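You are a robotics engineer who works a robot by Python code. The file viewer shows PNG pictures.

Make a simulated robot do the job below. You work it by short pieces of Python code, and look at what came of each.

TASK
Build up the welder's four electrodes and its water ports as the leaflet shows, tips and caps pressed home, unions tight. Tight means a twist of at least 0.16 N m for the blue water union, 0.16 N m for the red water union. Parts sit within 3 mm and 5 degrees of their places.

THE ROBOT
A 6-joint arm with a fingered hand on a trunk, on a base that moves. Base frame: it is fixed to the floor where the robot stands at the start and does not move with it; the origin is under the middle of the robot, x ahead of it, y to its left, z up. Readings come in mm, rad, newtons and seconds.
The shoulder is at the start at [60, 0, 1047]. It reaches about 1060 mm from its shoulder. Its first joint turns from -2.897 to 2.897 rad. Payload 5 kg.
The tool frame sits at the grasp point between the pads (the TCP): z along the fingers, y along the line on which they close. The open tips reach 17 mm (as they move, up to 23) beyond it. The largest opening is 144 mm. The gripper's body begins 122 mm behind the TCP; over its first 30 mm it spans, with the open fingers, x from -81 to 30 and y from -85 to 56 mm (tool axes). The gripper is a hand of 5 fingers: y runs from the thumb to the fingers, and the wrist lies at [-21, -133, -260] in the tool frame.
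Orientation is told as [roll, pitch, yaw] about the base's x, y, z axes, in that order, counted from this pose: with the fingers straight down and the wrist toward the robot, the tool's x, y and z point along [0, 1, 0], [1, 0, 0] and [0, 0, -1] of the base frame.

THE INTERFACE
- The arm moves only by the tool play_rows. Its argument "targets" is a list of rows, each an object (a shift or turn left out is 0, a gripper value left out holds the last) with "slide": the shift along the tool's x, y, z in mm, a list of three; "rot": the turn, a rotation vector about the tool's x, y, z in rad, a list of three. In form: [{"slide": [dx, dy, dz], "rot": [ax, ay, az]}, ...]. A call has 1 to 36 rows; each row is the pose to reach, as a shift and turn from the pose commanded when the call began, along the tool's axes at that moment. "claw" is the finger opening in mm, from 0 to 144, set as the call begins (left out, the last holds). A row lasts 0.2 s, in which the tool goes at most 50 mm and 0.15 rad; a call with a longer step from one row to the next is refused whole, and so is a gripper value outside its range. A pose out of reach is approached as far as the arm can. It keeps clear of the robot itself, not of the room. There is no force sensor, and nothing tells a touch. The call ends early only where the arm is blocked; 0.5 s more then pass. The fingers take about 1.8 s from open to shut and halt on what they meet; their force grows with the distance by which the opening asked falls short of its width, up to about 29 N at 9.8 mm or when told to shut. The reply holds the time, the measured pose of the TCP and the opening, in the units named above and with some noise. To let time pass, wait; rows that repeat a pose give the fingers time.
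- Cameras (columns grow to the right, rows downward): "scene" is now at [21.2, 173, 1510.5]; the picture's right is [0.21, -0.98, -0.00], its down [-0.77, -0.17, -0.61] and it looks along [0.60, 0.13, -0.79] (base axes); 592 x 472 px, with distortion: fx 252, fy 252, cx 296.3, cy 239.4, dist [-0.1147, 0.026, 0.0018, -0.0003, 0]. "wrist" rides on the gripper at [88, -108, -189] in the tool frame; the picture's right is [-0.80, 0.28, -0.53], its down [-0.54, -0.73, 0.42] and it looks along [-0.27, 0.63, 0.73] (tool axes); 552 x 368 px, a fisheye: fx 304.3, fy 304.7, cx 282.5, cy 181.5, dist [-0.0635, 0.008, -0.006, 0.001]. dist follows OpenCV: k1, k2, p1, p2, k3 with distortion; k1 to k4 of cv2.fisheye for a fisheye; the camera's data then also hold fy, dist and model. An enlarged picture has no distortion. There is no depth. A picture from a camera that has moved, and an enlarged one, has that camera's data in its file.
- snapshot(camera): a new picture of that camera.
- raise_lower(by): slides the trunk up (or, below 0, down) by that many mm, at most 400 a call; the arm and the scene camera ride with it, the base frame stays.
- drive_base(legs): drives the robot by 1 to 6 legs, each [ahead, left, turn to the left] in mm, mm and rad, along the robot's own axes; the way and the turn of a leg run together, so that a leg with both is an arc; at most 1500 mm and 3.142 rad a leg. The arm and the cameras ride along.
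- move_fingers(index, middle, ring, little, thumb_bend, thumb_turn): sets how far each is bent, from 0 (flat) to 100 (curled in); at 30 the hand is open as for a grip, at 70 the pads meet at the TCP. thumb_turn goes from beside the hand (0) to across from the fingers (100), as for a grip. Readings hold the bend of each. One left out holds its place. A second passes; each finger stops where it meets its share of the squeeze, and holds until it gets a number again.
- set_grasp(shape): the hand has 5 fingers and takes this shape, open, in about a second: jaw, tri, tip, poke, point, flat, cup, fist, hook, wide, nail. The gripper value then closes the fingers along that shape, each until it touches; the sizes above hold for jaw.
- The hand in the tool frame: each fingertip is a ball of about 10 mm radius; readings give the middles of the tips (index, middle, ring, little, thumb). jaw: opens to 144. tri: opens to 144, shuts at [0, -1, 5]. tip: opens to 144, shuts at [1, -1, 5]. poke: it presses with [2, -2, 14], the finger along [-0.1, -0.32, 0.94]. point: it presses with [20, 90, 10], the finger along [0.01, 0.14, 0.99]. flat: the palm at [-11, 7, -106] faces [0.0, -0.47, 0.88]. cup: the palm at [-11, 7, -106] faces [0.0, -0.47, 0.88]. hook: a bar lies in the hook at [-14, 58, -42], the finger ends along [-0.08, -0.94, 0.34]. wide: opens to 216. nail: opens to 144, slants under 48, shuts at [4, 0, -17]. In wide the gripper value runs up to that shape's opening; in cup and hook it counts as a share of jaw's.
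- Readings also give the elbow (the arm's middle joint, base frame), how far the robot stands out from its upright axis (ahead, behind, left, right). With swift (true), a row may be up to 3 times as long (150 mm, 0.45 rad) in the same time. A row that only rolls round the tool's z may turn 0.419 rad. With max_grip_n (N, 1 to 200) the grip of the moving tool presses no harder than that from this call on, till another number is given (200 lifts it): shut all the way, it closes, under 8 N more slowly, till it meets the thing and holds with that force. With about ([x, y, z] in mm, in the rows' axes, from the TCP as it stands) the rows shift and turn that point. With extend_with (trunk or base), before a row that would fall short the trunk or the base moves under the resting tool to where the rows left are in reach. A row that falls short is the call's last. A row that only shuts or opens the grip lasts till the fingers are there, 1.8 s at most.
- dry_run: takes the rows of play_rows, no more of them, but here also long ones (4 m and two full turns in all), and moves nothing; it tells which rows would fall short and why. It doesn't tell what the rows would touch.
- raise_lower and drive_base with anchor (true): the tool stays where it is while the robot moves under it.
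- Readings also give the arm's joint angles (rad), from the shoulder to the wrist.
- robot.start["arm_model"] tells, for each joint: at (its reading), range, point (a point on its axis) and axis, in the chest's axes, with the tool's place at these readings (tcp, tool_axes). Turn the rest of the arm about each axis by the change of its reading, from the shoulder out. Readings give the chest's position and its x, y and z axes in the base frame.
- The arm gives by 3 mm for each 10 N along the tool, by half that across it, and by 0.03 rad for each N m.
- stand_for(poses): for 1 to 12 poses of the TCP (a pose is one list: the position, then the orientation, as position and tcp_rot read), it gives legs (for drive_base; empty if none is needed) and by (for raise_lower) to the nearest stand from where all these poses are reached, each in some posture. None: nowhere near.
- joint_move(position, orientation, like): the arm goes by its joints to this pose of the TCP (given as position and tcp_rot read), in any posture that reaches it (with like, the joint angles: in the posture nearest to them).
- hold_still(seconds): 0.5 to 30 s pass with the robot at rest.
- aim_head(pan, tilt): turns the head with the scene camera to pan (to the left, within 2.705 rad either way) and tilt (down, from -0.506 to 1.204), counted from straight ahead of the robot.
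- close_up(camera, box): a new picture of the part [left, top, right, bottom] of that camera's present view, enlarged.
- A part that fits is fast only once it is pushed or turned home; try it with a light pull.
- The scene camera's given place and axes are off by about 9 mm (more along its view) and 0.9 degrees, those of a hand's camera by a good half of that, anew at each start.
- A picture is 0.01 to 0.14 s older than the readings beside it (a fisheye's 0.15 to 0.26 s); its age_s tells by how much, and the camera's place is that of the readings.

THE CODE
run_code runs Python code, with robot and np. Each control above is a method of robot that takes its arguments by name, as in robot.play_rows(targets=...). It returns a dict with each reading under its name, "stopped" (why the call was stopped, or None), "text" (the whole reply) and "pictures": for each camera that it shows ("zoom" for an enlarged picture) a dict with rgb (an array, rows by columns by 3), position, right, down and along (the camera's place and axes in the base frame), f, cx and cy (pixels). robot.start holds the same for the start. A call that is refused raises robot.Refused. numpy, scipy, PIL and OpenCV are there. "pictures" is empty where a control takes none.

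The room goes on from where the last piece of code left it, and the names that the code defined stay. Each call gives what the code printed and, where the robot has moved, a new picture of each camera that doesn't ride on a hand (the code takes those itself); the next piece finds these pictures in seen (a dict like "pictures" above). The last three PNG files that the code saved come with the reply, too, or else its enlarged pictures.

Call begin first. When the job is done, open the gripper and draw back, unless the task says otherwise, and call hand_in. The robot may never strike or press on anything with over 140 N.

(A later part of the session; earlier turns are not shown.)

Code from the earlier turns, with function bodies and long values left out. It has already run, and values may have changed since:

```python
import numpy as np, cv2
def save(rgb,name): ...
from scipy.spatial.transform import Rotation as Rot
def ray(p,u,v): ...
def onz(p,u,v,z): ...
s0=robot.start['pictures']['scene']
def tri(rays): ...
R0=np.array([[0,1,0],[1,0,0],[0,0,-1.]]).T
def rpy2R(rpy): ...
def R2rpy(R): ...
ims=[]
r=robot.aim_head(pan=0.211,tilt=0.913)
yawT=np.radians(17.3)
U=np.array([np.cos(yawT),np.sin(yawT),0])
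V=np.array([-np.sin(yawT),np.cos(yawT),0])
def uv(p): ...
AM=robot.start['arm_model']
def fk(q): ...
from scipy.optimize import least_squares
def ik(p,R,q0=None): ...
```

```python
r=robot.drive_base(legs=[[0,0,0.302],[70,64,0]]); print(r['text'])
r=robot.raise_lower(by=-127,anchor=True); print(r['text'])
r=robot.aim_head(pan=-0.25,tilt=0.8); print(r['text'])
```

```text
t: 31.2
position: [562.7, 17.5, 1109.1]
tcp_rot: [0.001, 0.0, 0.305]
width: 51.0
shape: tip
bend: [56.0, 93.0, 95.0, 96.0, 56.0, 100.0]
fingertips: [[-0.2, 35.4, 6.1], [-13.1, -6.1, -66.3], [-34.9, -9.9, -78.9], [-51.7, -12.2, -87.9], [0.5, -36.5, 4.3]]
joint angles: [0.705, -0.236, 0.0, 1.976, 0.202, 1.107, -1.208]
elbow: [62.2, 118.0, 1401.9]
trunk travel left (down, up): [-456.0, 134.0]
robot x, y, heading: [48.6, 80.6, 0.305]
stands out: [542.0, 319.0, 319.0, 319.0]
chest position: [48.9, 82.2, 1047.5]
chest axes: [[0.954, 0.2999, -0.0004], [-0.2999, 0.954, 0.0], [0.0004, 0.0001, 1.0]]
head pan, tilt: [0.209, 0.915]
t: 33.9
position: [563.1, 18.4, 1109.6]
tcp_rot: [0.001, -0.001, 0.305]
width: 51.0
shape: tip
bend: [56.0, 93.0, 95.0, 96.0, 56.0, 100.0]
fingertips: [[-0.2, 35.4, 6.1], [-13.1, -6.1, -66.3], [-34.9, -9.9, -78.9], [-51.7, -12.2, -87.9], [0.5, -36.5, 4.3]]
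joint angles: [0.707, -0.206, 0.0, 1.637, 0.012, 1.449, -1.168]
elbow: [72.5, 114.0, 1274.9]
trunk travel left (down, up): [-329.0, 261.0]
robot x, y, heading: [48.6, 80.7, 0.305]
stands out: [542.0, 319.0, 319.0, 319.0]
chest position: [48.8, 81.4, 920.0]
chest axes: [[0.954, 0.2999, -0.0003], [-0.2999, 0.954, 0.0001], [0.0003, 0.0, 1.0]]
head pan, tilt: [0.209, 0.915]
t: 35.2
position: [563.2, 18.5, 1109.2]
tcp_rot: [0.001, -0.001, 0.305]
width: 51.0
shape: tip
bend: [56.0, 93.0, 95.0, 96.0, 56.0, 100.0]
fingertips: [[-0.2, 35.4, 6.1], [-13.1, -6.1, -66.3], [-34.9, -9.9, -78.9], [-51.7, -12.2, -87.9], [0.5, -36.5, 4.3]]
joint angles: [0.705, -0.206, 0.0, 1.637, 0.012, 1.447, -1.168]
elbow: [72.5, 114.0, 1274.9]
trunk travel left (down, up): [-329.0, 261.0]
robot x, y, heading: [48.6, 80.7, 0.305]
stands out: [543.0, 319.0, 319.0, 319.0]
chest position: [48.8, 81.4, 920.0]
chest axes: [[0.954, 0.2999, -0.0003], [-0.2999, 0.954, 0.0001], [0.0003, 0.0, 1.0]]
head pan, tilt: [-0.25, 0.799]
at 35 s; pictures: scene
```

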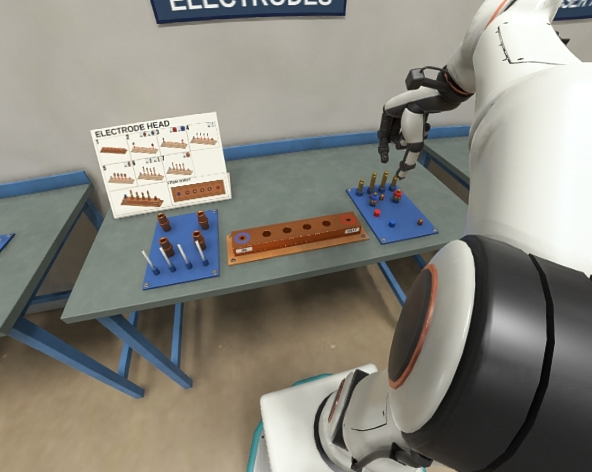

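```python
import pickle
YT=0.302; O=np.array([48.6,80.7,0]); RT=Rot.from_euler('z',YT).as_matrix()
def toT(p): return RT.T@(np.array(p,float)-O)
def RY(yaw=0,pitch=0,roll=0): return rpy2R([roll,pitch,yaw])   # in table frame
class S: pass
def upd(r):
    S.r=r; S.p=toT(r['position']); S.R=RT.T@rpy2R(r['tcp_rot']); S.w=r['width']; S.ft=np.array(r['fingertips']); S.q=np.array(r['joint angles'])
    return r
upd(r); S.cp=S.p.copy(); S.cR=S.R.copy()
def st(tag=''):
    print(tag,'p',S.p.round(2),'rpy',R2rpy(S.R).round(4),'| p-cmd',(S.p-S.cp).round(2),'dR',Rot.from_matrix(S.R@S.cR.T).as_rotvec().round(4),'| w',S.w,'ft',S.ft[0],S.ft[4],'z0',S.r['chest position'][2],S.r['stopped'] or '')
def rows_to(poses):
    return [{'slide':[float(x) for x in S.cR.T@(p-S.cp)],'rot':[float(x) for x in Rot.from_matrix(S.cR.T@R).as_rotvec()]} for p,R in poses]
def play(poses,**kw):
    for i in range(0,len(poses),36):
        ch=poses[i:i+36]
        r=upd(robot.play_rows(targets=rows_to(ch),**kw))
        S.cp,S.cR=ch[-1][0].copy(),ch[-1][1].copy()
        if r['stopped']:
            print('STOPPED',r['stopped']); S.cp,S.cR=S.p.copy(),S.R.copy(); raise RuntimeError(r['text'])
    return r
def interp(p0,Ra,p1,Rb,step=30,rs=0.12,about=None):
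    rv=Rot.from_matrix(Ra.T@Rb).as_rotvec()
    n=max(1,int(np.ceil(max(np.linalg.norm(p1-p0)/step,np.linalg.norm(rv)/rs)-1e-9)))
    a=np.zeros(3) if about is None else np.array(about,float)
    out=[]
    for k in range(1,n+1):
        R=Ra@Rot.from_rotvec(rv*k/n).as_matrix()
        out.append(((p0+Ra@a)*(1-k/n)+(p1+Rb@a)*k/n-R@a,R))
    return out
def go(p=None,R=None,step=30,rs=0.12,about=None,**kw):
    p=S.cp.copy() if p is None else np.array(p,float); R=S.cR.copy() if R is None else R
    return play(interp(S.cp,S.cR,p,R,step,rs,about),**kw)
def rel(d,**kw): return go(S.cp+np.array(d,float),**kw)
def wait(t=0.5): return upd(robot.hold_still(seconds=t))
def claw(c,n=1,**kw): return play([(S.cp,S.cR)]*n,claw=c,**kw)
def conv(p):
    p=dict(p); p['position']=toT(p['position'])
    for k in ('right','down','along'): p[k]=RT.T@np.array(p[k],float)
    p['tp']=S.p.copy(); p['tR']=S.R.copy(); p['chest']=np.array(S.r['chest position']); p['cax']=np.array(S.r['chest axes'])
    return p
def snap(cam): 
    p=conv(robot.snapshot(camera=cam)['pictures'][cam]); p['cam']=cam; return p
def zoom(cam,box):
    p=conv(robot.close_up(camera=cam,box=[int(round(b)) for b in box])['pictures']['zoom']); p['cam']=cam; return p
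def up(rgb,k=2): return cv2.resize(np.asarray(rgb),None,fx=k,fy=k,interpolation=cv2.INTER_CUBIC)
st()
go([520,-330,1050],RY(0)); st(); wait(); st(); wait(1); st()
w=snap('wrist'); save(up(w['rgb']),'a.png')
zz=zoom('wrist',[100,40,300,200]); save(up(zz['rgb']),'b.png'); print({k:v for k,v in zz.items() if k!='rgb'},zz['rgb'].shape)
print({k:v for k,v in w.items() if k!='rgb'})
```

```text
p [ 472.81 -212.44 1109.2 ] rpy [ 0.001 -0.001  0.003] | p-cmd [0. 0. 0.] dR [0. 0. 0.] | w 51.0 ft [-0.2 35.4  6.1] [  0.5 -36.5   4.3] z0 920.0 
 p [ 517.43 -330.45 1049.5 ] rpy [0.001 0.    0.003] | p-cmd [-2.57 -0.45 -0.5 ] dR [0.001 0.    0.003] | w 51.0 ft [-0.2 35.4  6.1] [  0.5 -36.5   4.3] z0 920.0 
 p [ 517.22 -330.81 1049.5 ] rpy [0.001 0.    0.003] | p-cmd [-2.78 -0.81 -0.5 ] dR [0.001 0.    0.003] | w 51.0 ft [-0.2 35.4  6.1] [  0.5 -36.5   4.3] z0 920.0 
 p [ 517.22 -330.81 1049.5 ] rpy [0.001 0.    0.003] | p-cmd [-2.78 -0.81 -0.5 ] dR [0.001 0.    0.003] | w 51.0 ft [-0.2 35.4  6.1] [  0.5 -36.5   4.3] z0 920.0 
{'position': array([ 411.245, -243.643, 1238.4  ]), 'right': array([ 0.284, -0.796,  0.534]), 'down': array([-0.725, -0.543, -0.424]), 'along': array([ 0.628, -0.267, -0.731]), 'f': 643.1, 'cx': 511.2, 'cy': 450.8, 'age_s': 0.181, 'tp': array([ 517.215, -330.807, 1049.5  ]), 'tR': array([[-0.003,  1.   , -0.   ],
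       [ 1.   ,  0.003,  0.001],
       [ 0.001,  0.   , -1.   ]]), 'chest': array([ 49.2,  81.1, 920. ]), 'cax': array([[ 0.954,  0.3  , -0.001],
       [-0.3  ,  0.954,  0.001],
       [ 0.001, -0.   ,  1.   ]]), 'cam': 'wrist'} (552, 552, 3)
{'position': array([ 411.245, -243.643, 1238.4  ]), 'right': array([ 0.284, -0.796,  0.534]), 'down': array([-0.725, -0.543, -0.424]), 'along': array([ 0.628, -0.267, -0.731]), 'f': 304.3, 'cx': 282.5, 'cy': 181.5, 'fy': 304.7, 'dist': array([-0.064,  0.008, -0.006,  0.001]), 'model': 'fisheye', 'age_s': 0.181, 'tp': array([ 517.215, -330.807, 1049.5  ]), 'tR': array([[-0.003,  1.   , -0.   ],
       [ 1.   ,  0.003,  0.001],
       [ 0.001,  0.   , -1.   ]]), 'chest': array([ 49.2,  81.1, 920. ]), 'cax': array([[ 0.954,  0.3  , -0.001],
       [-0.3  ,  0.954,  0.001],
       [ 0.001, -0.   ,  1.   ]]), 'cam': 'wrist'}
at 39 s; pictures: scene, a.png, b.png
```

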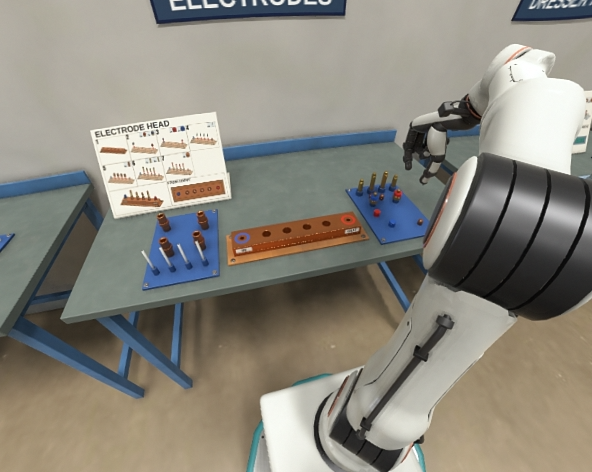

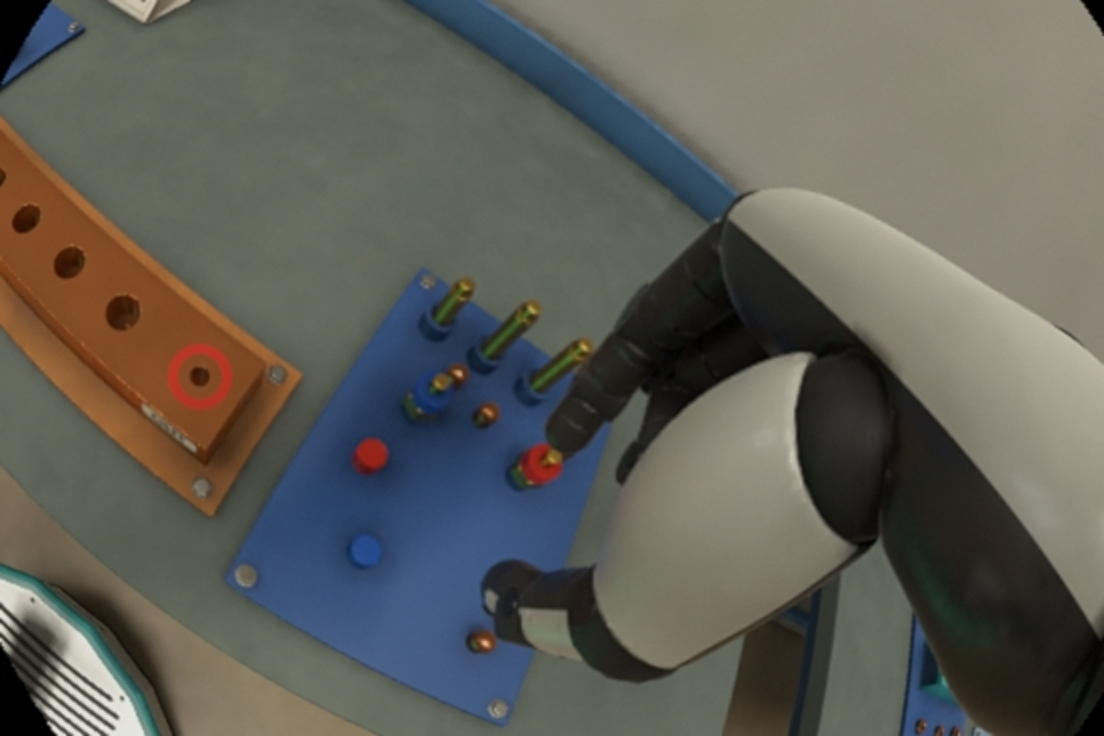

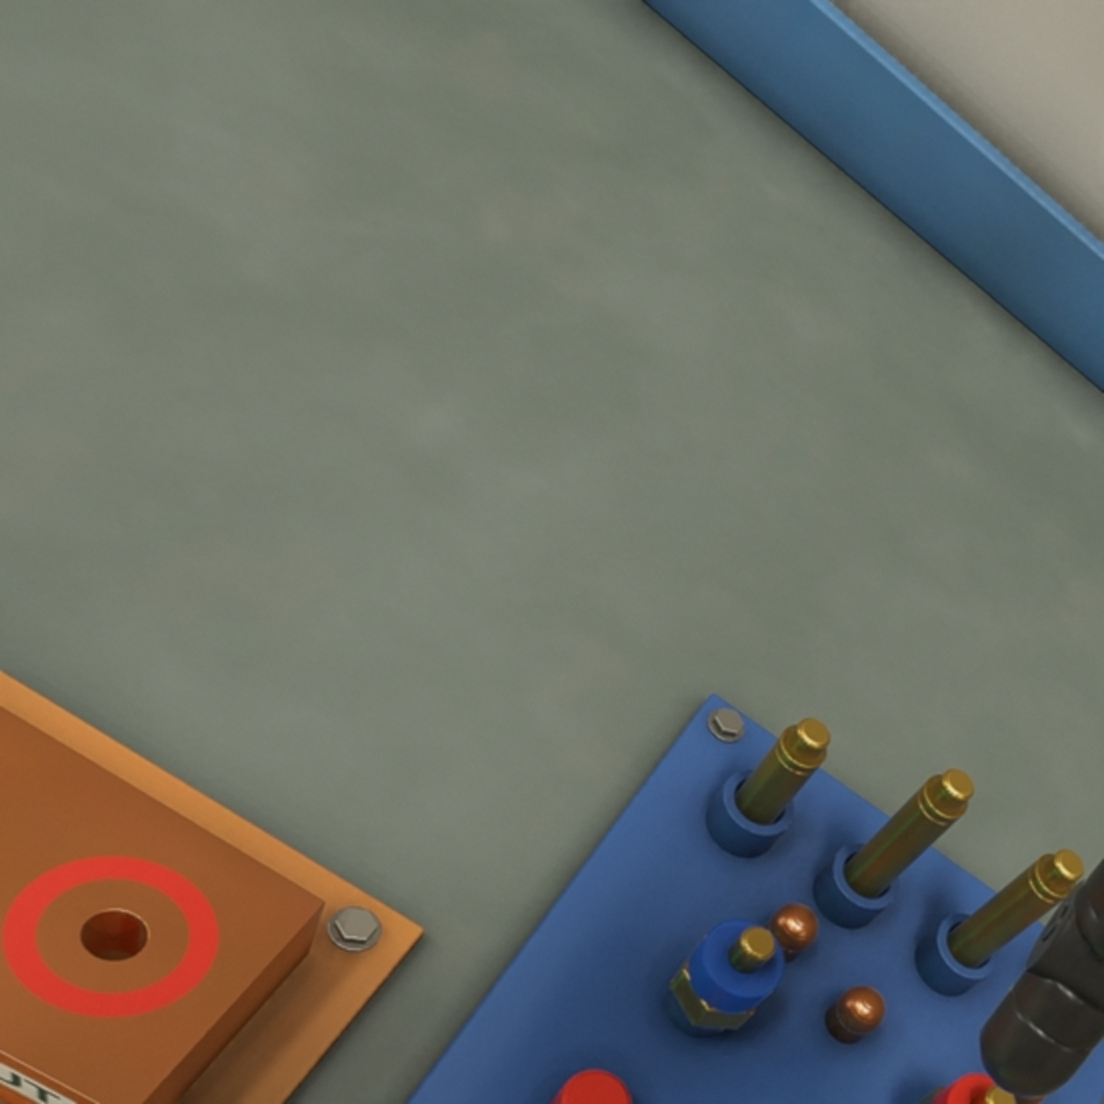

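```python
def proj(p,P):
    P=np.atleast_2d(np.array(P,float)); d=P-p['position']
    M=np.array([p['right'],p['down'],p['along']]); c=d@np.linalg.inv(M)
    x,y=c[:,0]/c[:,2],c[:,1]/c[:,2]
    if p.get('model')=='fisheye':
        rr=np.hypot(c[:,0],c[:,1])+1e-12; th=np.arctan2(rr,c[:,2]); k=p['dist']
        td=th*(1+k[0]*th**2+k[1]*th**4+k[2]*th**6+k[3]*th**8); x,y=c[:,0]/rr*td,c[:,1]/rr*td
    elif p.get('model')=='radial':
        k1,k2,p1,p2,k3=p['dist']; r2=x*x+y*y; g=1+k1*r2+k2*r2**2+k3*r2**3
        x,y=x*g+2*p1*x*y+p2*(r2+2*x*x), y*g+p1*(r2+2*y*y)+2*p2*x*y
    return np.c_[p['f']*x+p['cx'],p.get('fy',p['f'])*y+p['cy']]
def rays(p,UV):
    UV=np.atleast_2d(np.array(UV,float))
    d=((UV[:,0]-p['cx'])/p['f'])[:,None]*p['right']+((UV[:,1]-p['cy'])/p['f'])[:,None]*p['down']+p['along']
    return d/np.linalg.norm(d,axis=1)[:,None]
def onzs(p,UV,z):
    d=rays(p,UV); return p['position']+d*((z-p['position'][2])/d[:,2])[:,None]
def look(cam,P,half=30,raw=None):
    raw=raw or snap(cam); c=proj(raw,P)[0]; H,W=raw['rgb'].shape[:2]
    if not(5<c[0]<W-5 and 5<c[1]<H-5): return None
    h=max(half*raw['f']/np.linalg.norm(np.array(P)-raw['position']),12)
    return zoom(cam,[max(0,c[0]-h),max(0,c[1]-h),min(W,c[0]+h),min(H,c[1]+h)])
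from scipy.ndimage import map_coordinates, gaussian_filter
def samp(img,UV): return np.stack([map_coordinates(img[...,k].astype(float),[UV[:,1],UV[:,0]],order=1,mode='constant',cval=np.nan) for k in range(3)],-1)
def ring(p,col,z):
    im=p['rgb'].astype(float); R_,G_,B_=im[...,0],im[...,1],im[...,2]
    m=(R_>150)&(R_>2.6*G_)&(B_>0.55*G_) if col=='red' else (B_>150)&(B_>1.8*R_)
    n,lab,stt,_=cv2.connectedComponentsWithStats(m.astype(np.uint8))
    if n<2: return None
    k=1+np.argmax(stt[1:,4]); ys,xs=np.nonzero(lab==k)
    if len(xs)<300: return None
    Q=onzs(p,np.c_[xs,ys],z)[:,:2]; s=np.linalg.lstsq(np.c_[2*Q,np.ones(len(Q))],(Q**2).sum(1),rcond=None)[0]; c=s[:2]; r0=np.sqrt(s[2]+c@c)
    for it in range(2):
        E=[];rs=np.arange(r0-6,r0+6,0.05)
        for a in np.linspace(0,2*np.pi,90,endpoint=False):
            e=np.array([np.cos(a),np.sin(a)]); v=samp(im,proj(p,np.c_[c+rs[:,None]*e,np.full(len(rs),z)]))
            if np.isnan(v).any(): continue
            g=(v[:,0]-v[:,1]) if col=='red' else v[:,2]-v[:,0]
            hi=np.median(g[100:140]); lo1=np.median(g[:25]); lo2=np.median(g[-25:])
            if hi-lo1<30 or hi-lo2<30 or abs(lo1-lo2)>25: continue
            a1=rs[120]-np.clip((g[:120]-lo1)/(hi-lo1),-.2,1.2)[30:].sum()*.05; a2=rs[120]+np.clip((g[120:]-lo2)/(hi-lo2),-.2,1.2)[:-30].sum()*.05
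            E.append(c+e*(a1+a2)/2)
        if len(E)<45: return None
        E=np.array(E); s=least_squares(lambda x:np.linalg.norm(E-x[:2],axis=1)-x[2],[*c,r0],loss='soft_l1',f_scale=0.1); c=s.x[:2]; r0=s.x[2]
    return proj(p,[*c,z])[0],c,r0,len(E),np.std(s.fun)
LM={'red':np.array([541,-160,896.]),'blue':np.array([541,160,896.])}
OBS=[]
def obs_rings(cam='wrist'):
    raw=snap(cam)
    for col in ('red','blue'):
        if np.linalg.norm(LM[col]-raw['position'])>(520 if cam=='wrist' else 2000): continue
        p=look(cam,LM[col],38,raw)
        if p is None: continue
        o=ring(p,col,LM[col][2])
        if o is not None:
            OBS.append((col,p,o[0],o[2])); print('   ',cam,col,o[1].round(2),round(o[2],2),o[3],round(o[4],3))
obs_rings('scene'); obs_rings()
for p_,y_,pi_,ro_ in [((500,-220,1010),0,0,0),((560,-200,1010),0.7,0,0),((560,-160,1010),1.3,0,0),((470,-190,1010),-0.7,0,0)]:
    go(p_,RY(y_,pi_,ro_)); wait(0.8); st(); obs_rings()
```

```text
scene red [ 535.87 -152.97] 17.65 90 0.111
    scene blue [536.05 162.39] 17.5 90 0.097
    wrist red [ 536.23 -157.58] 17.95 90 0.037
 p [ 497.68 -219.35 1010.5 ] rpy [0.001 0.    0.003] | p-cmd [-2.32  0.65  0.5 ] dR [0.001 0.    0.003] | w 51.0 ft [-0.2 35.4  6.1] [  0.5 -36.5   4.3] z0 920.0 
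    wrist red [ 534.92 -156.57] 17.87 90 0.045
    wrist blue [541.41 162.51] 17.87 90 0.076
 p [ 558.75 -201.19 1009.3 ] rpy [0.001 0.002 0.7  ] | p-cmd [-1.25 -1.19 -0.7 ] dR [-0.001  0.002 -0.   ] | w 51.0 ft [-0.2 35.4  6.1] [  0.5 -36.5   4.3] z0 920.0 
    wrist red [ 533.25 -164.83] 17.92 90 0.036
 p [ 556.96 -162.2  1009.6 ] rpy [ 0.003 -0.003  1.295] | p-cmd [-3.04 -2.2  -0.4 ] dR [ 0.004  0.002 -0.005] | w 51.0 ft [-0.2 35.4  6.1] [  0.5 -36.5   4.3] z0 920.2 
    wrist red [ 538.18 -172.7 ] 17.94 90 0.041
 p [ 468.78 -190.76 1009.4 ] rpy [-0.004 -0.004 -0.704] | p-cmd [-1.22 -0.76 -0.6 ] dR [-0.006 -0.001 -0.004] | w 51.1 ft [-0.2 35.4  6.1] [  0.5 -36.5   4.3] z0 919.2 
    wrist red [ 541.22 -152.02] 17.87 90 0.042
at 52 s; pictures: scene, 069_zoom.png, 070_zoom.png, 074_zoom.png
```

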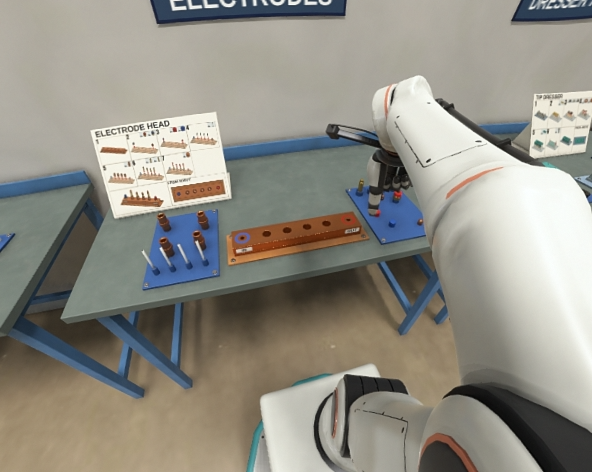

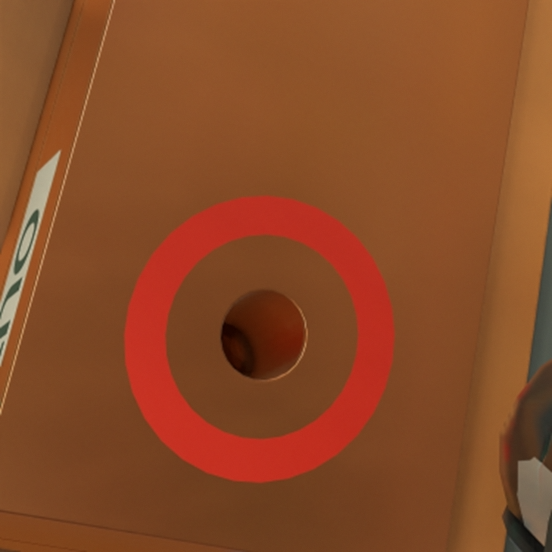

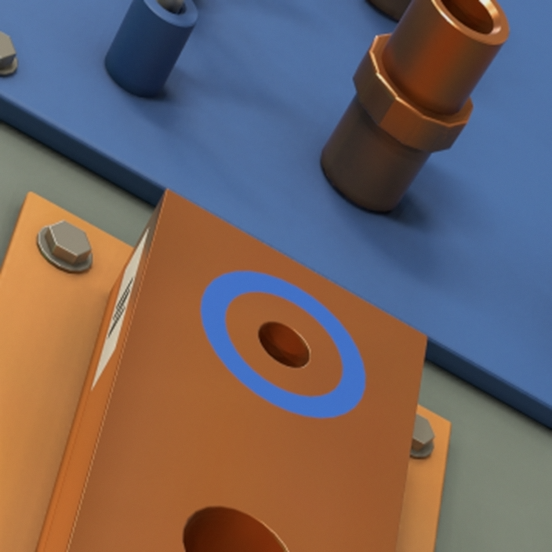

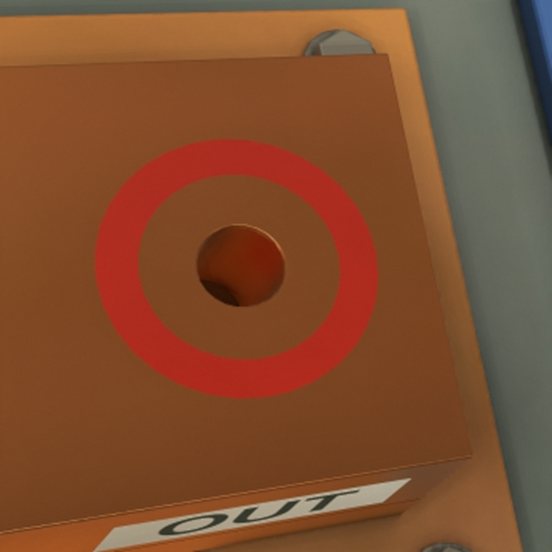

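```python
for p_,y_,pi_,ro_ in [((480,-200,1090),0,0,0),((500,-200,1020),0,0.3,0),((500,-200,1020),0,-0.25,0),((520,-180,1020),0.2,0,0.3),((520,-200,1020),0.2,0,-0.3),((520,-150,960),0.4,0,0),((450,-60,1080),0.3,0,0),((450,-20,1080),0.9,-0.2,0),
                      ((470,100,1060),0,0,0),((500,120,1000),0,0,0),((530,140,960),0.4,0,0),((550,130,1010),0.8,0,0),((560,160,1010),1.4,0,0),((470,130,1010),-0.6,0,0),((500,120,1020),0.3,0.3,0),((500,120,1020),0.3,-0.25,0),((510,130,1020),0.3,0,0.3),((510,110,1020),0.3,0,-0.3)]:
    go(p_,RY(y_,pi_,ro_)); wait(0.8); st(); obs_rings()
CP=np.array([88,-108,-189.])
def corr(p,x):
    q=dict(p); Rt=p['tR']; dR=Rt@Rot.from_rotvec(x[3:6]).as_matrix()@Rt.T
    q['position']=p['position']+Rt@x[:3]
    for k in ('right','down','along'): q[k]=dR@p[k]
    return q
def res(x,ob):
    out=[]
    for col,p,c,r0 in ob:
        q=corr(p,x); L=x[6:9] if col=='red' else x[9:12]
        dist=np.linalg.norm(L-q['position'])
        out+=list((proj(q,L)[0]-c)*dist/p['f'])
    return np.array(out)
ob=[o for o in OBS if o[1]['cam']=='wrist']
s=least_squares(res,np.r_[np.zeros(6),LM['red'],LM['blue']],args=(ob,),x_scale=[1,1,1,.003,.003,.003]+[1]*6)
print(s.x, np.std(s.fun)); print(s.fun.reshape(-1,2).T.round(2))
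save(up(snap('scene')['rgb']),'a.png')
```

```text
p [ 479.62 -200.32 1090.7 ] rpy [-0.003 -0.003 -0.001] | p-cmd [-0.38 -0.32  0.7 ] dR [-0.003 -0.003 -0.001] | w 51.1 ft [-0.2 35.4  6.1] [  0.5 -36.5   4.3] z0 919.2 
    wrist red [ 534.08 -157.6 ] 17.88 90 0.037
 p [ 497.68 -201.55 1020.4 ] rpy [-0.002  0.301 -0.002] | p-cmd [-2.32 -1.55  0.4 ] dR [-0.002  0.001 -0.001] | w 51.1 ft [-0.2 35.4  6.1] [  0.5 -36.5   4.3] z0 919.2 
    wrist red [ 536.78 -156.42] 18.07 90 0.035
 p [ 498.59 -199.95 1020.3 ] rpy [-0.002 -0.249 -0.002] | p-cmd [-1.41  0.05  0.3 ] dR [-0.002  0.001 -0.003] | w 51.1 ft [-0.2 35.4  6.1] [  0.5 -36.5   4.3] z0 919.2 
    wrist red [ 531.12 -156.35] 17.71 90 0.046
 p [ 518.58 -182.19 1020.  ] rpy [0.3   0.003 0.2  ] | p-cmd [-1.42 -2.19  0.  ] dR [-0.001  0.003 -0.   ] | w 51.1 ft [-0.2 35.4  6.1] [  0.5 -36.5   4.3] z0 919.2 
    wrist red [ 533.21 -161.14] 18.0 78 0.044
 p [ 518.71 -199.93 1018.2 ] rpy [-0.303  0.003  0.203] | p-cmd [-1.29  0.07 -1.8 ] dR [-0.004  0.002  0.003] | w 51.1 ft [-0.2 35.4  6.1] [  0.5 -36.5   4.3] z0 919.2 
    wrist red [ 533.58 -156.73] 17.78 90 0.043
 p [ 519.48 -151.05  961.1 ] rpy [-0.003  0.004  0.402] | p-cmd [-0.52 -1.05  1.1 ] dR [-0.004  0.003  0.002] | w 51.1 ft [-0.2 35.4  6.1] [  0.5 -36.5   4.3] z0 919.2 
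    wrist red [ 532.93 -161.78] 17.86 78 0.072
 p [ 448.99  -61.95 1079.3 ] rpy [-0.002  0.007  0.301] | p-cmd [-1.01 -1.95 -0.7 ] dR [-0.004  0.006  0.001] | w 51.1 ft [-0.2 35.4  6.1] [  0.5 -36.5   4.3] z0 919.2 
 p [ 449.1   -20.92 1081.1 ] rpy [-0.005 -0.194  0.897] | p-cmd [-0.9  -0.92  1.1 ] dR [-0.008 -0.    -0.004] | w 51.1 ft [-0.2 35.4  6.1] [  0.5 -36.5   4.3] z0 919.2 
 p [ 460.88   51.87 1067.1 ] rpy [ 0.016 -0.072  0.342] | p-cmd [ -9.12 -48.13   7.1 ] dR [ 0.028 -0.069  0.342] | w 51.1 ft [-0.2 35.4  6.1] [  0.5 -36.5   4.3] z0 919.2 
    wrist red [ 532.84 -162.2 ] 17.89 77 0.07
    wrist blue [538.23 156.8 ] 17.76 90 0.048
 p [ 487.48   84.12 1008.1 ] rpy [ 0.023 -0.072  0.343] | p-cmd [-12.52 -35.88   8.1 ] dR [ 0.035 -0.067  0.344] | w 51.1 ft [-0.2 35.4  6.1] [  0.5 -36.5   4.3] z0 919.2 
    wrist blue [539.32 157.97] 17.83 90 0.052
 p [511.23 114.95 972.  ] rpy [-0.005 -0.077  0.745] | p-cmd [-18.77 -25.05  12.  ] dR [ 0.038 -0.068  0.345] | w 51.1 ft [-0.2 35.4  6.1] [  0.5 -36.5   4.3] z0 919.2 
    wrist blue [539.93 154.2 ] 17.8 90 0.052
 p [ 529.45  109.9  1022.9 ] rpy [-0.037 -0.069  1.144] | p-cmd [-20.55 -20.1   12.9 ] dR [ 0.036 -0.07   0.343] | w 51.1 ft [-0.2 35.4  6.1] [  0.5 -36.5   4.3] z0 919.2 
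    wrist blue [541.05 148.73] 17.84 90 0.041
 p [ 529.89  140.24 1024.  ] rpy [-0.069 -0.037  1.744] | p-cmd [-30.11 -19.76  14.  ] dR [ 0.037 -0.069  0.343] | w 51.1 ft [-0.2 35.4  6.1] [  0.5 -36.5   4.3] z0 920.6 
    wrist blue [546.91 144.21] 17.86 83 0.043
 p [ 472.42   95.62 1020.3 ] rpy [ 0.026 -0.074  0.246] | p-cmd [  2.42 -34.38  10.3 ] dR [ 0.013 -0.08   0.847] | w 51.1 ft [-0.2 35.4  6.1] [  0.5 -36.5   4.3] z0 919.9 
    wrist red [ 532.7  -159.26] 17.84 90 0.093
    wrist blue [538.36 159.3 ] 17.77 90 0.058
 p [ 499.32  111.01 1032.2 ] rpy [-0.036  0.236  1.134] | p-cmd [-0.68 -8.99 12.2 ] dR [ 0.016 -0.073  0.843] | w 51.1 ft [-0.2 35.4  6.1] [  0.5 -36.5   4.3] z0 919.9 
    wrist blue [542.5  150.33] 18.01 76 0.043
 p [ 499.39  111.93 1031.6 ] rpy [-0.043 -0.318  1.155] | p-cmd [-0.61 -8.07 11.6 ] dR [ 0.015 -0.081  0.843] | w 51.1 ft [-0.2 35.4  6.1] [  0.5 -36.5   4.3] z0 919.9 
    wrist blue [539.03 146.95] 17.72 78 0.049
 p [ 499.16  126.67 1033.7 ] rpy [ 0.26  -0.064  1.144] | p-cmd [-10.84  -3.33  13.7 ] dR [ 0.013 -0.077  0.842] | w 51.1 ft [-0.2 35.4  6.1] [  0.5 -36.5   4.3] z0 919.7 
    wrist blue [543.61 148.73] 17.97 52 0.028
 p [ 512.15  111.2  1032.8 ] rpy [-0.338 -0.07   1.14 ] | p-cmd [ 2.15  1.2  12.8 ] dR [ 0.018 -0.08   0.838] | w 51.1 ft [-0.2 35.4  6.1] [  0.5 -36.5   4.3] z0 919.7 
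    wrist blue [536.74 148.25] 17.65 90 0.06
[  -7.658    7.758    6.248   -0.009    0.004   -0.003  546.338 -163.194  889.451  550.819  156.179  892.515] 0.6637081456052107
[[-0.93  0.45  0.03  0.77 -0.97 -1.04 -0.28  1.37  0.38  1.06 -0.31  0.13 -1.09 -0.56 -0.37 -0.35 -0.18  0.08  0.38  0.55  0.4  -0.19 -0.53  1.53]
 [ 1.21  0.29  0.16  0.51 -0.82 -0.31 -0.21 -0.41 -0.55 -1.38  1.06 -0.93  0.11 -0.58  0.21  0.79 -0.02 -0.43  0.55 -0.18 -0.26  0.52  0.36 -0.16]]
at 95 s; pictures: scene, a.png
```

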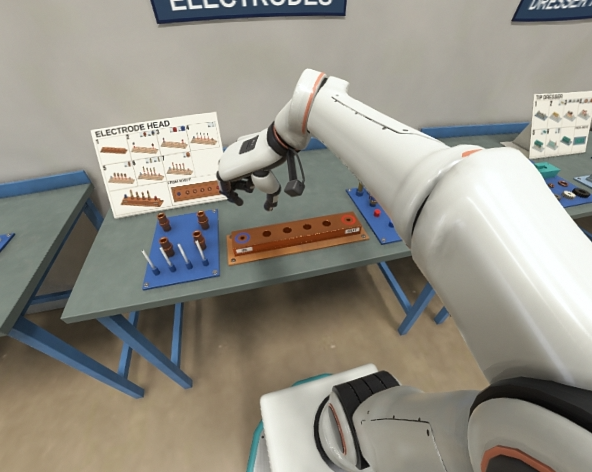

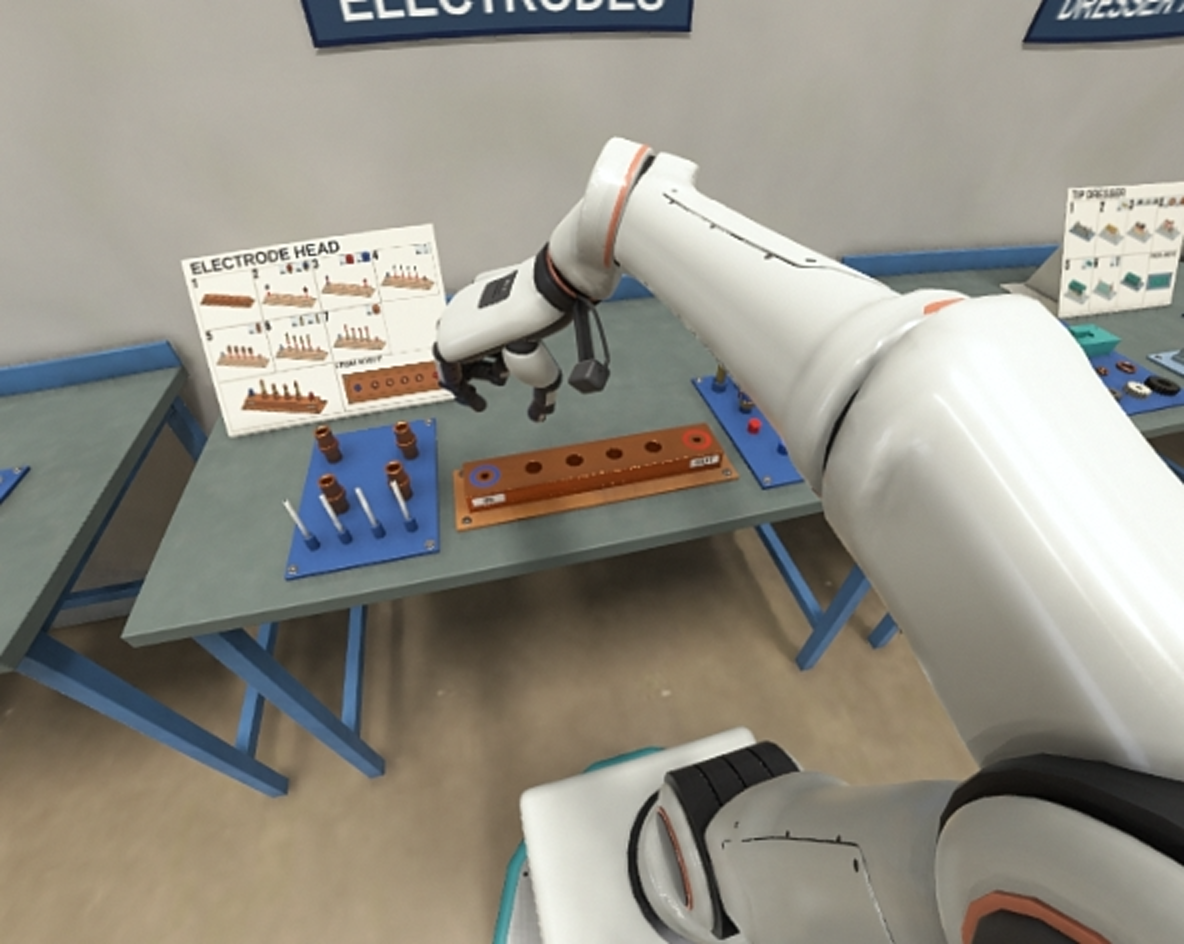

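```python
print(S.r['text'])
S.cp,S.cR=S.p.copy(),S.R.copy()
def dry(p,R,step=30,rs=0.12,pr=True):
    ps=interp(S.cp,S.cR,np.array(p,float),R,step,rs)
    if len(ps)>36: ps=interp(S.cp,S.cR,np.array(p,float),R,60,0.2)
    r=robot.dry_run(targets=rows_to(ps)); 
    if pr: print(p,R2rpy(R).round(2),len(ps),r['text'])
    return r
r=dry([470,100,1060],RY(0)); print(r.keys())
dry([545,160,930],RY(0));dry([545,160,930],RY(0.5));dry([545,160,930],RY(1.0));dry([545,0,930],RY(0));dry([500,400,1000],RY(1.0));dry([700,400,1000],RY(1.0));
```

```text
t: 94.7
position: [504.5, 339.2, 1032.8]
tcp_rot: [-0.338, -0.07, 1.442]
width: 51.1
shape: tip
bend: [56.0, 93.0, 95.0, 96.0, 56.0, 100.0]
fingertips: [[-0.2, 35.4, 6.1], [-13.1, -6.1, -66.3], [-34.9, -9.9, -78.9], [-51.7, -12.2, -87.9], [0.5, -36.5, 4.3]]
joint angles: [0.002, -0.342, 0.0, 1.986, 0.314, 1.14, -1.773]
elbow: [27.0, 76.6, 1266.2]
trunk travel left (down, up): [-329.0, 261.0]
robot x, y, heading: [48.6, 80.7, 0.305]
stands out: [575.0, 319.0, 319.0, 319.0]
chest position: [46.6, 82.8, 919.7]
chest axes: [[0.954, 0.2999, -0.0003], [-0.2999, 0.954, -0.0005], [0.0001, 0.0006, 1.0]]
head pan, tilt: [-0.25, 0.799]
[470, 100, 1060] [0. 0. 0.] 10 every row is in reach
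fingertips at the last pose, as now bent (base frame): [[502.0, 328.0, 1055.0], [467.0, 304.0, 1127.0], [469.0, 282.0, 1140.0], [473.0, 265.0, 1149.0], [433.0, 307.0, 1057.0]]
dict_keys(['stopped', 'text', 'every row is in reach', 'fingertips at the last pose, as now bent (base frame)', 'pictures'])
[545, 160, 930] [0. 0. 0.] 10 every row is in reach
fingertips at the last pose, as now bent (base frame): [[555.0, 408.0, 924.0], [520.0, 383.0, 996.0], [523.0, 361.0, 1010.0], [526.0, 344.0, 1019.0], [487.0, 386.0, 926.0]]
[545, 160, 930] [0.  0.  0.5] 6 every row is in reach
fingertips at the last pose, as now bent (base frame): [[546.0, 422.0, 924.0], [527.0, 384.0, 996.0], [540.0, 366.0, 1010.0], [551.0, 353.0, 1019.0], [496.0, 370.0, 926.0]]
[545, 160, 930] [0. 0. 1.] 4 every row is in reach
fingertips at the last pose, as now bent (base frame): [[531.0, 431.0, 924.0], [533.0, 388.0, 996.0], [553.0, 379.0, 1009.0], [569.0, 372.0, 1019.0], [512.0, 361.0, 927.0]]
[545, 0, 930] [0. 0. 0.] 10 every row is in reach
fingertips at the last pose, as now bent (base frame): [[604.0, 255.0, 925.0], [568.0, 231.0, 997.0], [571.0, 208.0, 1010.0], [574.0, 192.0, 1019.0], [535.0, 233.0, 927.0]]
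[500, 400, 1000] [0. 0. 1.] 10 every row is in reach
fingertips at the last pose, as now bent (base frame): [[416.0, 646.0, 994.0], [418.0, 604.0, 1066.0], [438.0, 594.0, 1079.0], [454.0, 588.0, 1088.0], [397.0, 577.0, 996.0]]
[700, 400, 1000] [0. 0. 1.] 12 every row is in reach
fingertips at the last pose, as now bent (base frame): [[607.0, 707.0, 993.0], [608.0, 664.0, 1066.0], [629.0, 654.0, 1079.0], [644.0, 648.0, 1088.0], [588.0, 637.0, 996.0]]
at 95 s; pictures: scene
```

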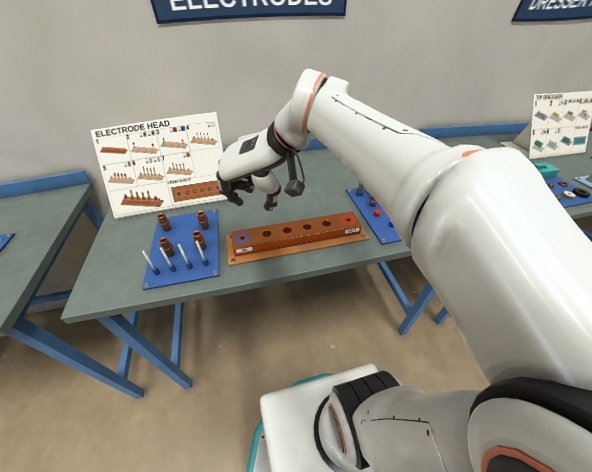

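```python
STD={'stopped','text','t','position','tcp_rot','width','shape','bend','fingertips','joint angles','elbow','trunk travel left (down, up)','robot x, y, heading','stands out','chest position','chest axes','head pan, tilt','pictures',"joints allow a turn about the tool's z of"}
def play(poses,tol=8,**kw):
    for i in range(0,len(poses),36):
        ch=poses[i:i+36]
        r=upd(robot.play_rows(targets=rows_to(ch),**kw))
        S.cp,S.cR=ch[-1][0].copy(),ch[-1][1].copy()
        ex=[k for k in r if k not in STD]
        if ex: print('EXTRA',{k:r[k] for k in ex})
        bad=np.linalg.norm(S.p-S.cp)>tol or Rot.from_matrix(S.R@S.cR.T).magnitude()>0.006*tol
        if r['stopped'] or bad or ex:
            st('SHORT?'); print(r['text'])
            if r['stopped'] or bad: S.cp,S.cR=S.p.copy(),S.R.copy()
            raise RuntimeError('move ended off target')
    return r
go([520,60,1040],RY(0.6)); st(); print(S.q,S.r['elbow'])
go([500,60,1040],RY(0.3),rs=0.06); st(); print(S.q,S.r['elbow'])
go([500,60,1040],RY(0.0),rs=0.06); st(); print(S.q,S.r['elbow'])
go([500,100,1040],RY(0.0),step=10); st(); print(S.q,S.r['elbow'])
```

```text
p [ 522.65   61.85 1041.  ] rpy [0.001 0.003 0.6  ] | p-cmd [2.65 1.85 1.  ] dR [-0.001  0.003 -0.   ] | w 51.1 ft [-0.2 35.4  6.1] [  0.5 -36.5   4.3] z0 919.7 
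[ 0.096 -0.236  0.     1.833  0.105  1.257 -1.164] [62.0, 90.4, 1272.3]
 p [ 501.98   62.42 1041.3 ] rpy [-0.002 -0.001  0.304] | p-cmd [1.98 2.42 1.3 ] dR [-0.002 -0.002  0.004] | w 51.1 ft [-0.2 35.4  6.1] [  0.5 -36.5   4.3] z0 919.7 
[ 0.005 -0.365  0.     1.941 -0.077  1.115 -0.684] [18.8, 72.1, 1265.7]
 p [ 501.72   61.24 1040.2 ] rpy [-0.001  0.002  0.001] | p-cmd [1.72 1.24 0.2 ] dR [-0.001  0.002  0.001] | w 51.1 ft [-0.2 35.4  6.1] [  0.5 -36.5   4.3] z0 919.7 
[-0.119 -0.391  0.     1.962 -0.386  1.091 -0.147] [16.7, 58.2, 1260.2]
 p [ 500.15  102.58 1040.2 ] rpy [-0.005  0.002  0.003] | p-cmd [0.15 2.58 0.2 ] dR [-0.005  0.002  0.003] | w 51.1 ft [-0.2 35.4  6.1] [  0.5 -36.5   4.3] z0 919.7 
[-0.248 -0.372  0.     1.948 -0.485  1.108  0.003] [23.6, 55.2, 1261.7]
at 100 s; pictures: scene
```

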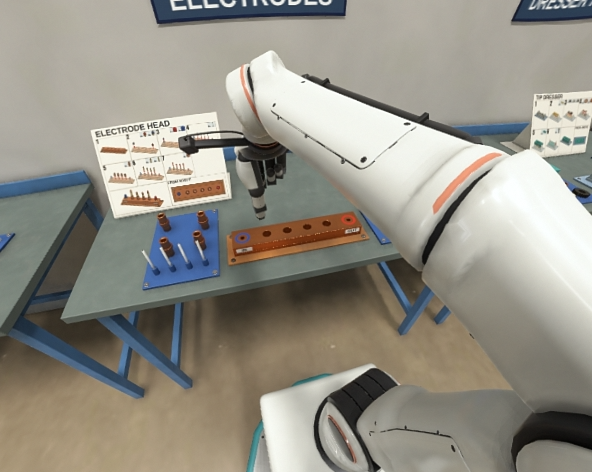

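```python
_conv=conv
def conv(p):
    q=_conv(p); q['q']=S.q.copy(); q['cp']=S.cp.copy(); q['cR']=S.cR.copy(); return q
LM={'red':np.array([546,-163,890.]),'blue':np.array([550,156,892.])}
XW=s.x[:6].copy()
def obs_rings(cam='wrist',pr=False):
    raw=snap(cam)
    for col in ('red','blue'):
        if np.linalg.norm(LM[col]-raw['position'])>(520 if cam=='wrist' else 2000): continue
        p=look(cam,LM[col],38,corr(raw,XW) if cam=='wrist' else raw)
        if p is None: continue
        o=ring(p,col,896)
        if o is not None:
            OBS.append((col,p,o[0],o[2])); 
            if pr: print('   ',cam,col,o[1].round(2),round(o[2],2),o[3],round(o[4],3))
for p_,y_,pi_,ro_ in [((520,120,1000),0,0,0),((530,125,950),0,0,0),((520,130,980),-0.5,0,0),((530,120,980),0,0.25,0),((530,120,980),0,-0.25,0),((530,120,980),0,0,0.25),((530,120,980),0,0,-0.25),((545,130,950),0.6,0,0),((560,140,950),1.2,0,0),((540,40,960),0.5,0,0),((540,-60,960),0,0,0),
    ((530,-190,1000),0,0,0),((530,-190,950),0,0,0),((515,-185,960),-0.6,0,0),((545,-195,960),0.6,0,0),((565,-185,960),1.2,0,0)]:
    go(p_,RY(y_,pi_,ro_),step=20,rs=0.08); wait(0.8); st(); obs_rings()
print(len(OBS))
```

```text
p [ 521.12  121.5  1000.1 ] rpy [-0.003  0.004  0.005] | p-cmd [1.12 1.5  0.1 ] dR [-0.003  0.004  0.005] | w 51.1 ft [-0.2 35.4  6.1] [  0.5 -36.5   4.3] z0 919.7 
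 p [530.82 127.07 952.3 ] rpy [-0.003  0.004  0.005] | p-cmd [0.82 2.07 2.3 ] dR [-0.003  0.004  0.005] | w 51.1 ft [-0.2 35.4  6.1] [  0.5 -36.5   4.3] z0 919.7 
 p [521.11 130.2  979.4 ] rpy [-0.001 -0.005 -0.497] | p-cmd [ 1.11  0.2  -0.6 ] dR [-0.003 -0.004  0.003] | w 51.1 ft [-0.2 35.4  6.1] [  0.5 -36.5   4.3] z0 919.7 
 p [530.7  119.98 980.5 ] rpy [-0.005  0.25   0.007] | p-cmd [ 0.7  -0.02  0.5 ] dR [-0.005 -0.     0.008] | w 51.1 ft [-0.2 35.4  6.1] [  0.5 -36.5   4.3] z0 919.7 
 p [530.65 121.15 981.2 ] rpy [-0.002 -0.247  0.008] | p-cmd [0.65 1.15 1.2 ] dR [-0.002  0.003  0.007] | w 51.1 ft [-0.2 35.4  6.1] [  0.5 -36.5   4.3] z0 920.2 
 p [530.7  121.97 980.5 ] rpy [0.252 0.002 0.007] | p-cmd [0.7  1.97 0.5 ] dR [0.002 0.002 0.007] | w 51.1 ft [-0.2 35.4  6.1] [  0.5 -36.5   4.3] z0 920.2 
 p [530.63 122.1  980.1 ] rpy [-0.255  0.001  0.002] | p-cmd [0.63 2.1  0.1 ] dR [-0.005  0.001  0.002] | w 51.1 ft [-0.2 35.4  6.1] [  0.5 -36.5   4.3] z0 920.2 
 p [545.36 130.71 949.8 ] rpy [-0.002  0.003  0.6  ] | p-cmd [ 0.36  0.71 -0.2 ] dR [-0.003  0.001  0.   ] | w 51.1 ft [-0.2 35.4  6.1] [  0.5 -36.5   4.3] z0 920.2 
 p [561.78 141.72 949.7 ] rpy [-0.003  0.003  1.206] | p-cmd [ 1.78  1.72 -0.3 ] dR [-0.004 -0.002  0.006] | w 51.1 ft [-0.2 35.4  6.1] [  0.5 -36.5   4.3] z0 919.0 
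 p [541.67  40.21 959.8 ] rpy [-0.006  0.003  0.503] | p-cmd [ 1.67  0.21 -0.2 ] dR [-0.007 -0.     0.003] | w 51.1 ft [-0.2 35.4  6.1] [  0.5 -36.5   4.3] z0 919.0 
 p [542.29 -60.01 961.5 ] rpy [-0.005 -0.004  0.009] | p-cmd [ 2.29 -0.01  1.5 ] dR [-0.005 -0.004  0.009] | w 51.1 ft [-0.2 35.4  6.1] [  0.5 -36.5   4.3] z0 919.0 
 p [ 532.19 -189.26  998.7 ] rpy [-0.005 -0.004  0.009] | p-cmd [ 2.19  0.74 -1.3 ] dR [-0.005 -0.004  0.009] | w 51.1 ft [-0.2 35.4  6.1] [  0.5 -36.5   4.3] z0 918.4 
 p [ 532.09 -188.59  950.7 ] rpy [-0.004  0.     0.002] | p-cmd [2.09 1.41 0.7 ] dR [-0.004 -0.     0.002] | w 51.1 ft [-0.2 35.4  6.1] [  0.5 -36.5   4.3] z0 918.4 
 p [ 518.11 -183.71  962.4 ] rpy [-0.007 -0.004 -0.599] | p-cmd [3.11 1.29 2.4 ] dR [-0.008  0.001  0.001] | w 51.1 ft [-0.2 35.4  6.1] [  0.5 -36.5   4.3] z0 918.4 
 p [ 547.02 -193.77  961.9 ] rpy [-0.003 -0.004  0.605] | p-cmd [2.02 1.23 1.9 ] dR [-0.    -0.005  0.005] | w 51.1 ft [-0.2 35.4  6.1] [  0.5 -36.5   4.3] z0 918.4 
 p [ 566.59 -183.74  962.3 ] rpy [0.001 0.004 1.206] | p-cmd [1.59 1.26 2.3 ] dR [-0.003  0.002  0.006] | w 51.1 ft [-0.2 35.4  6.1] [  0.5 -36.5   4.3] z0 918.4 
47
at 143 s; pictures: scene, 240_zoom.png, 244_zoom.png, 245_zoom.png
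```

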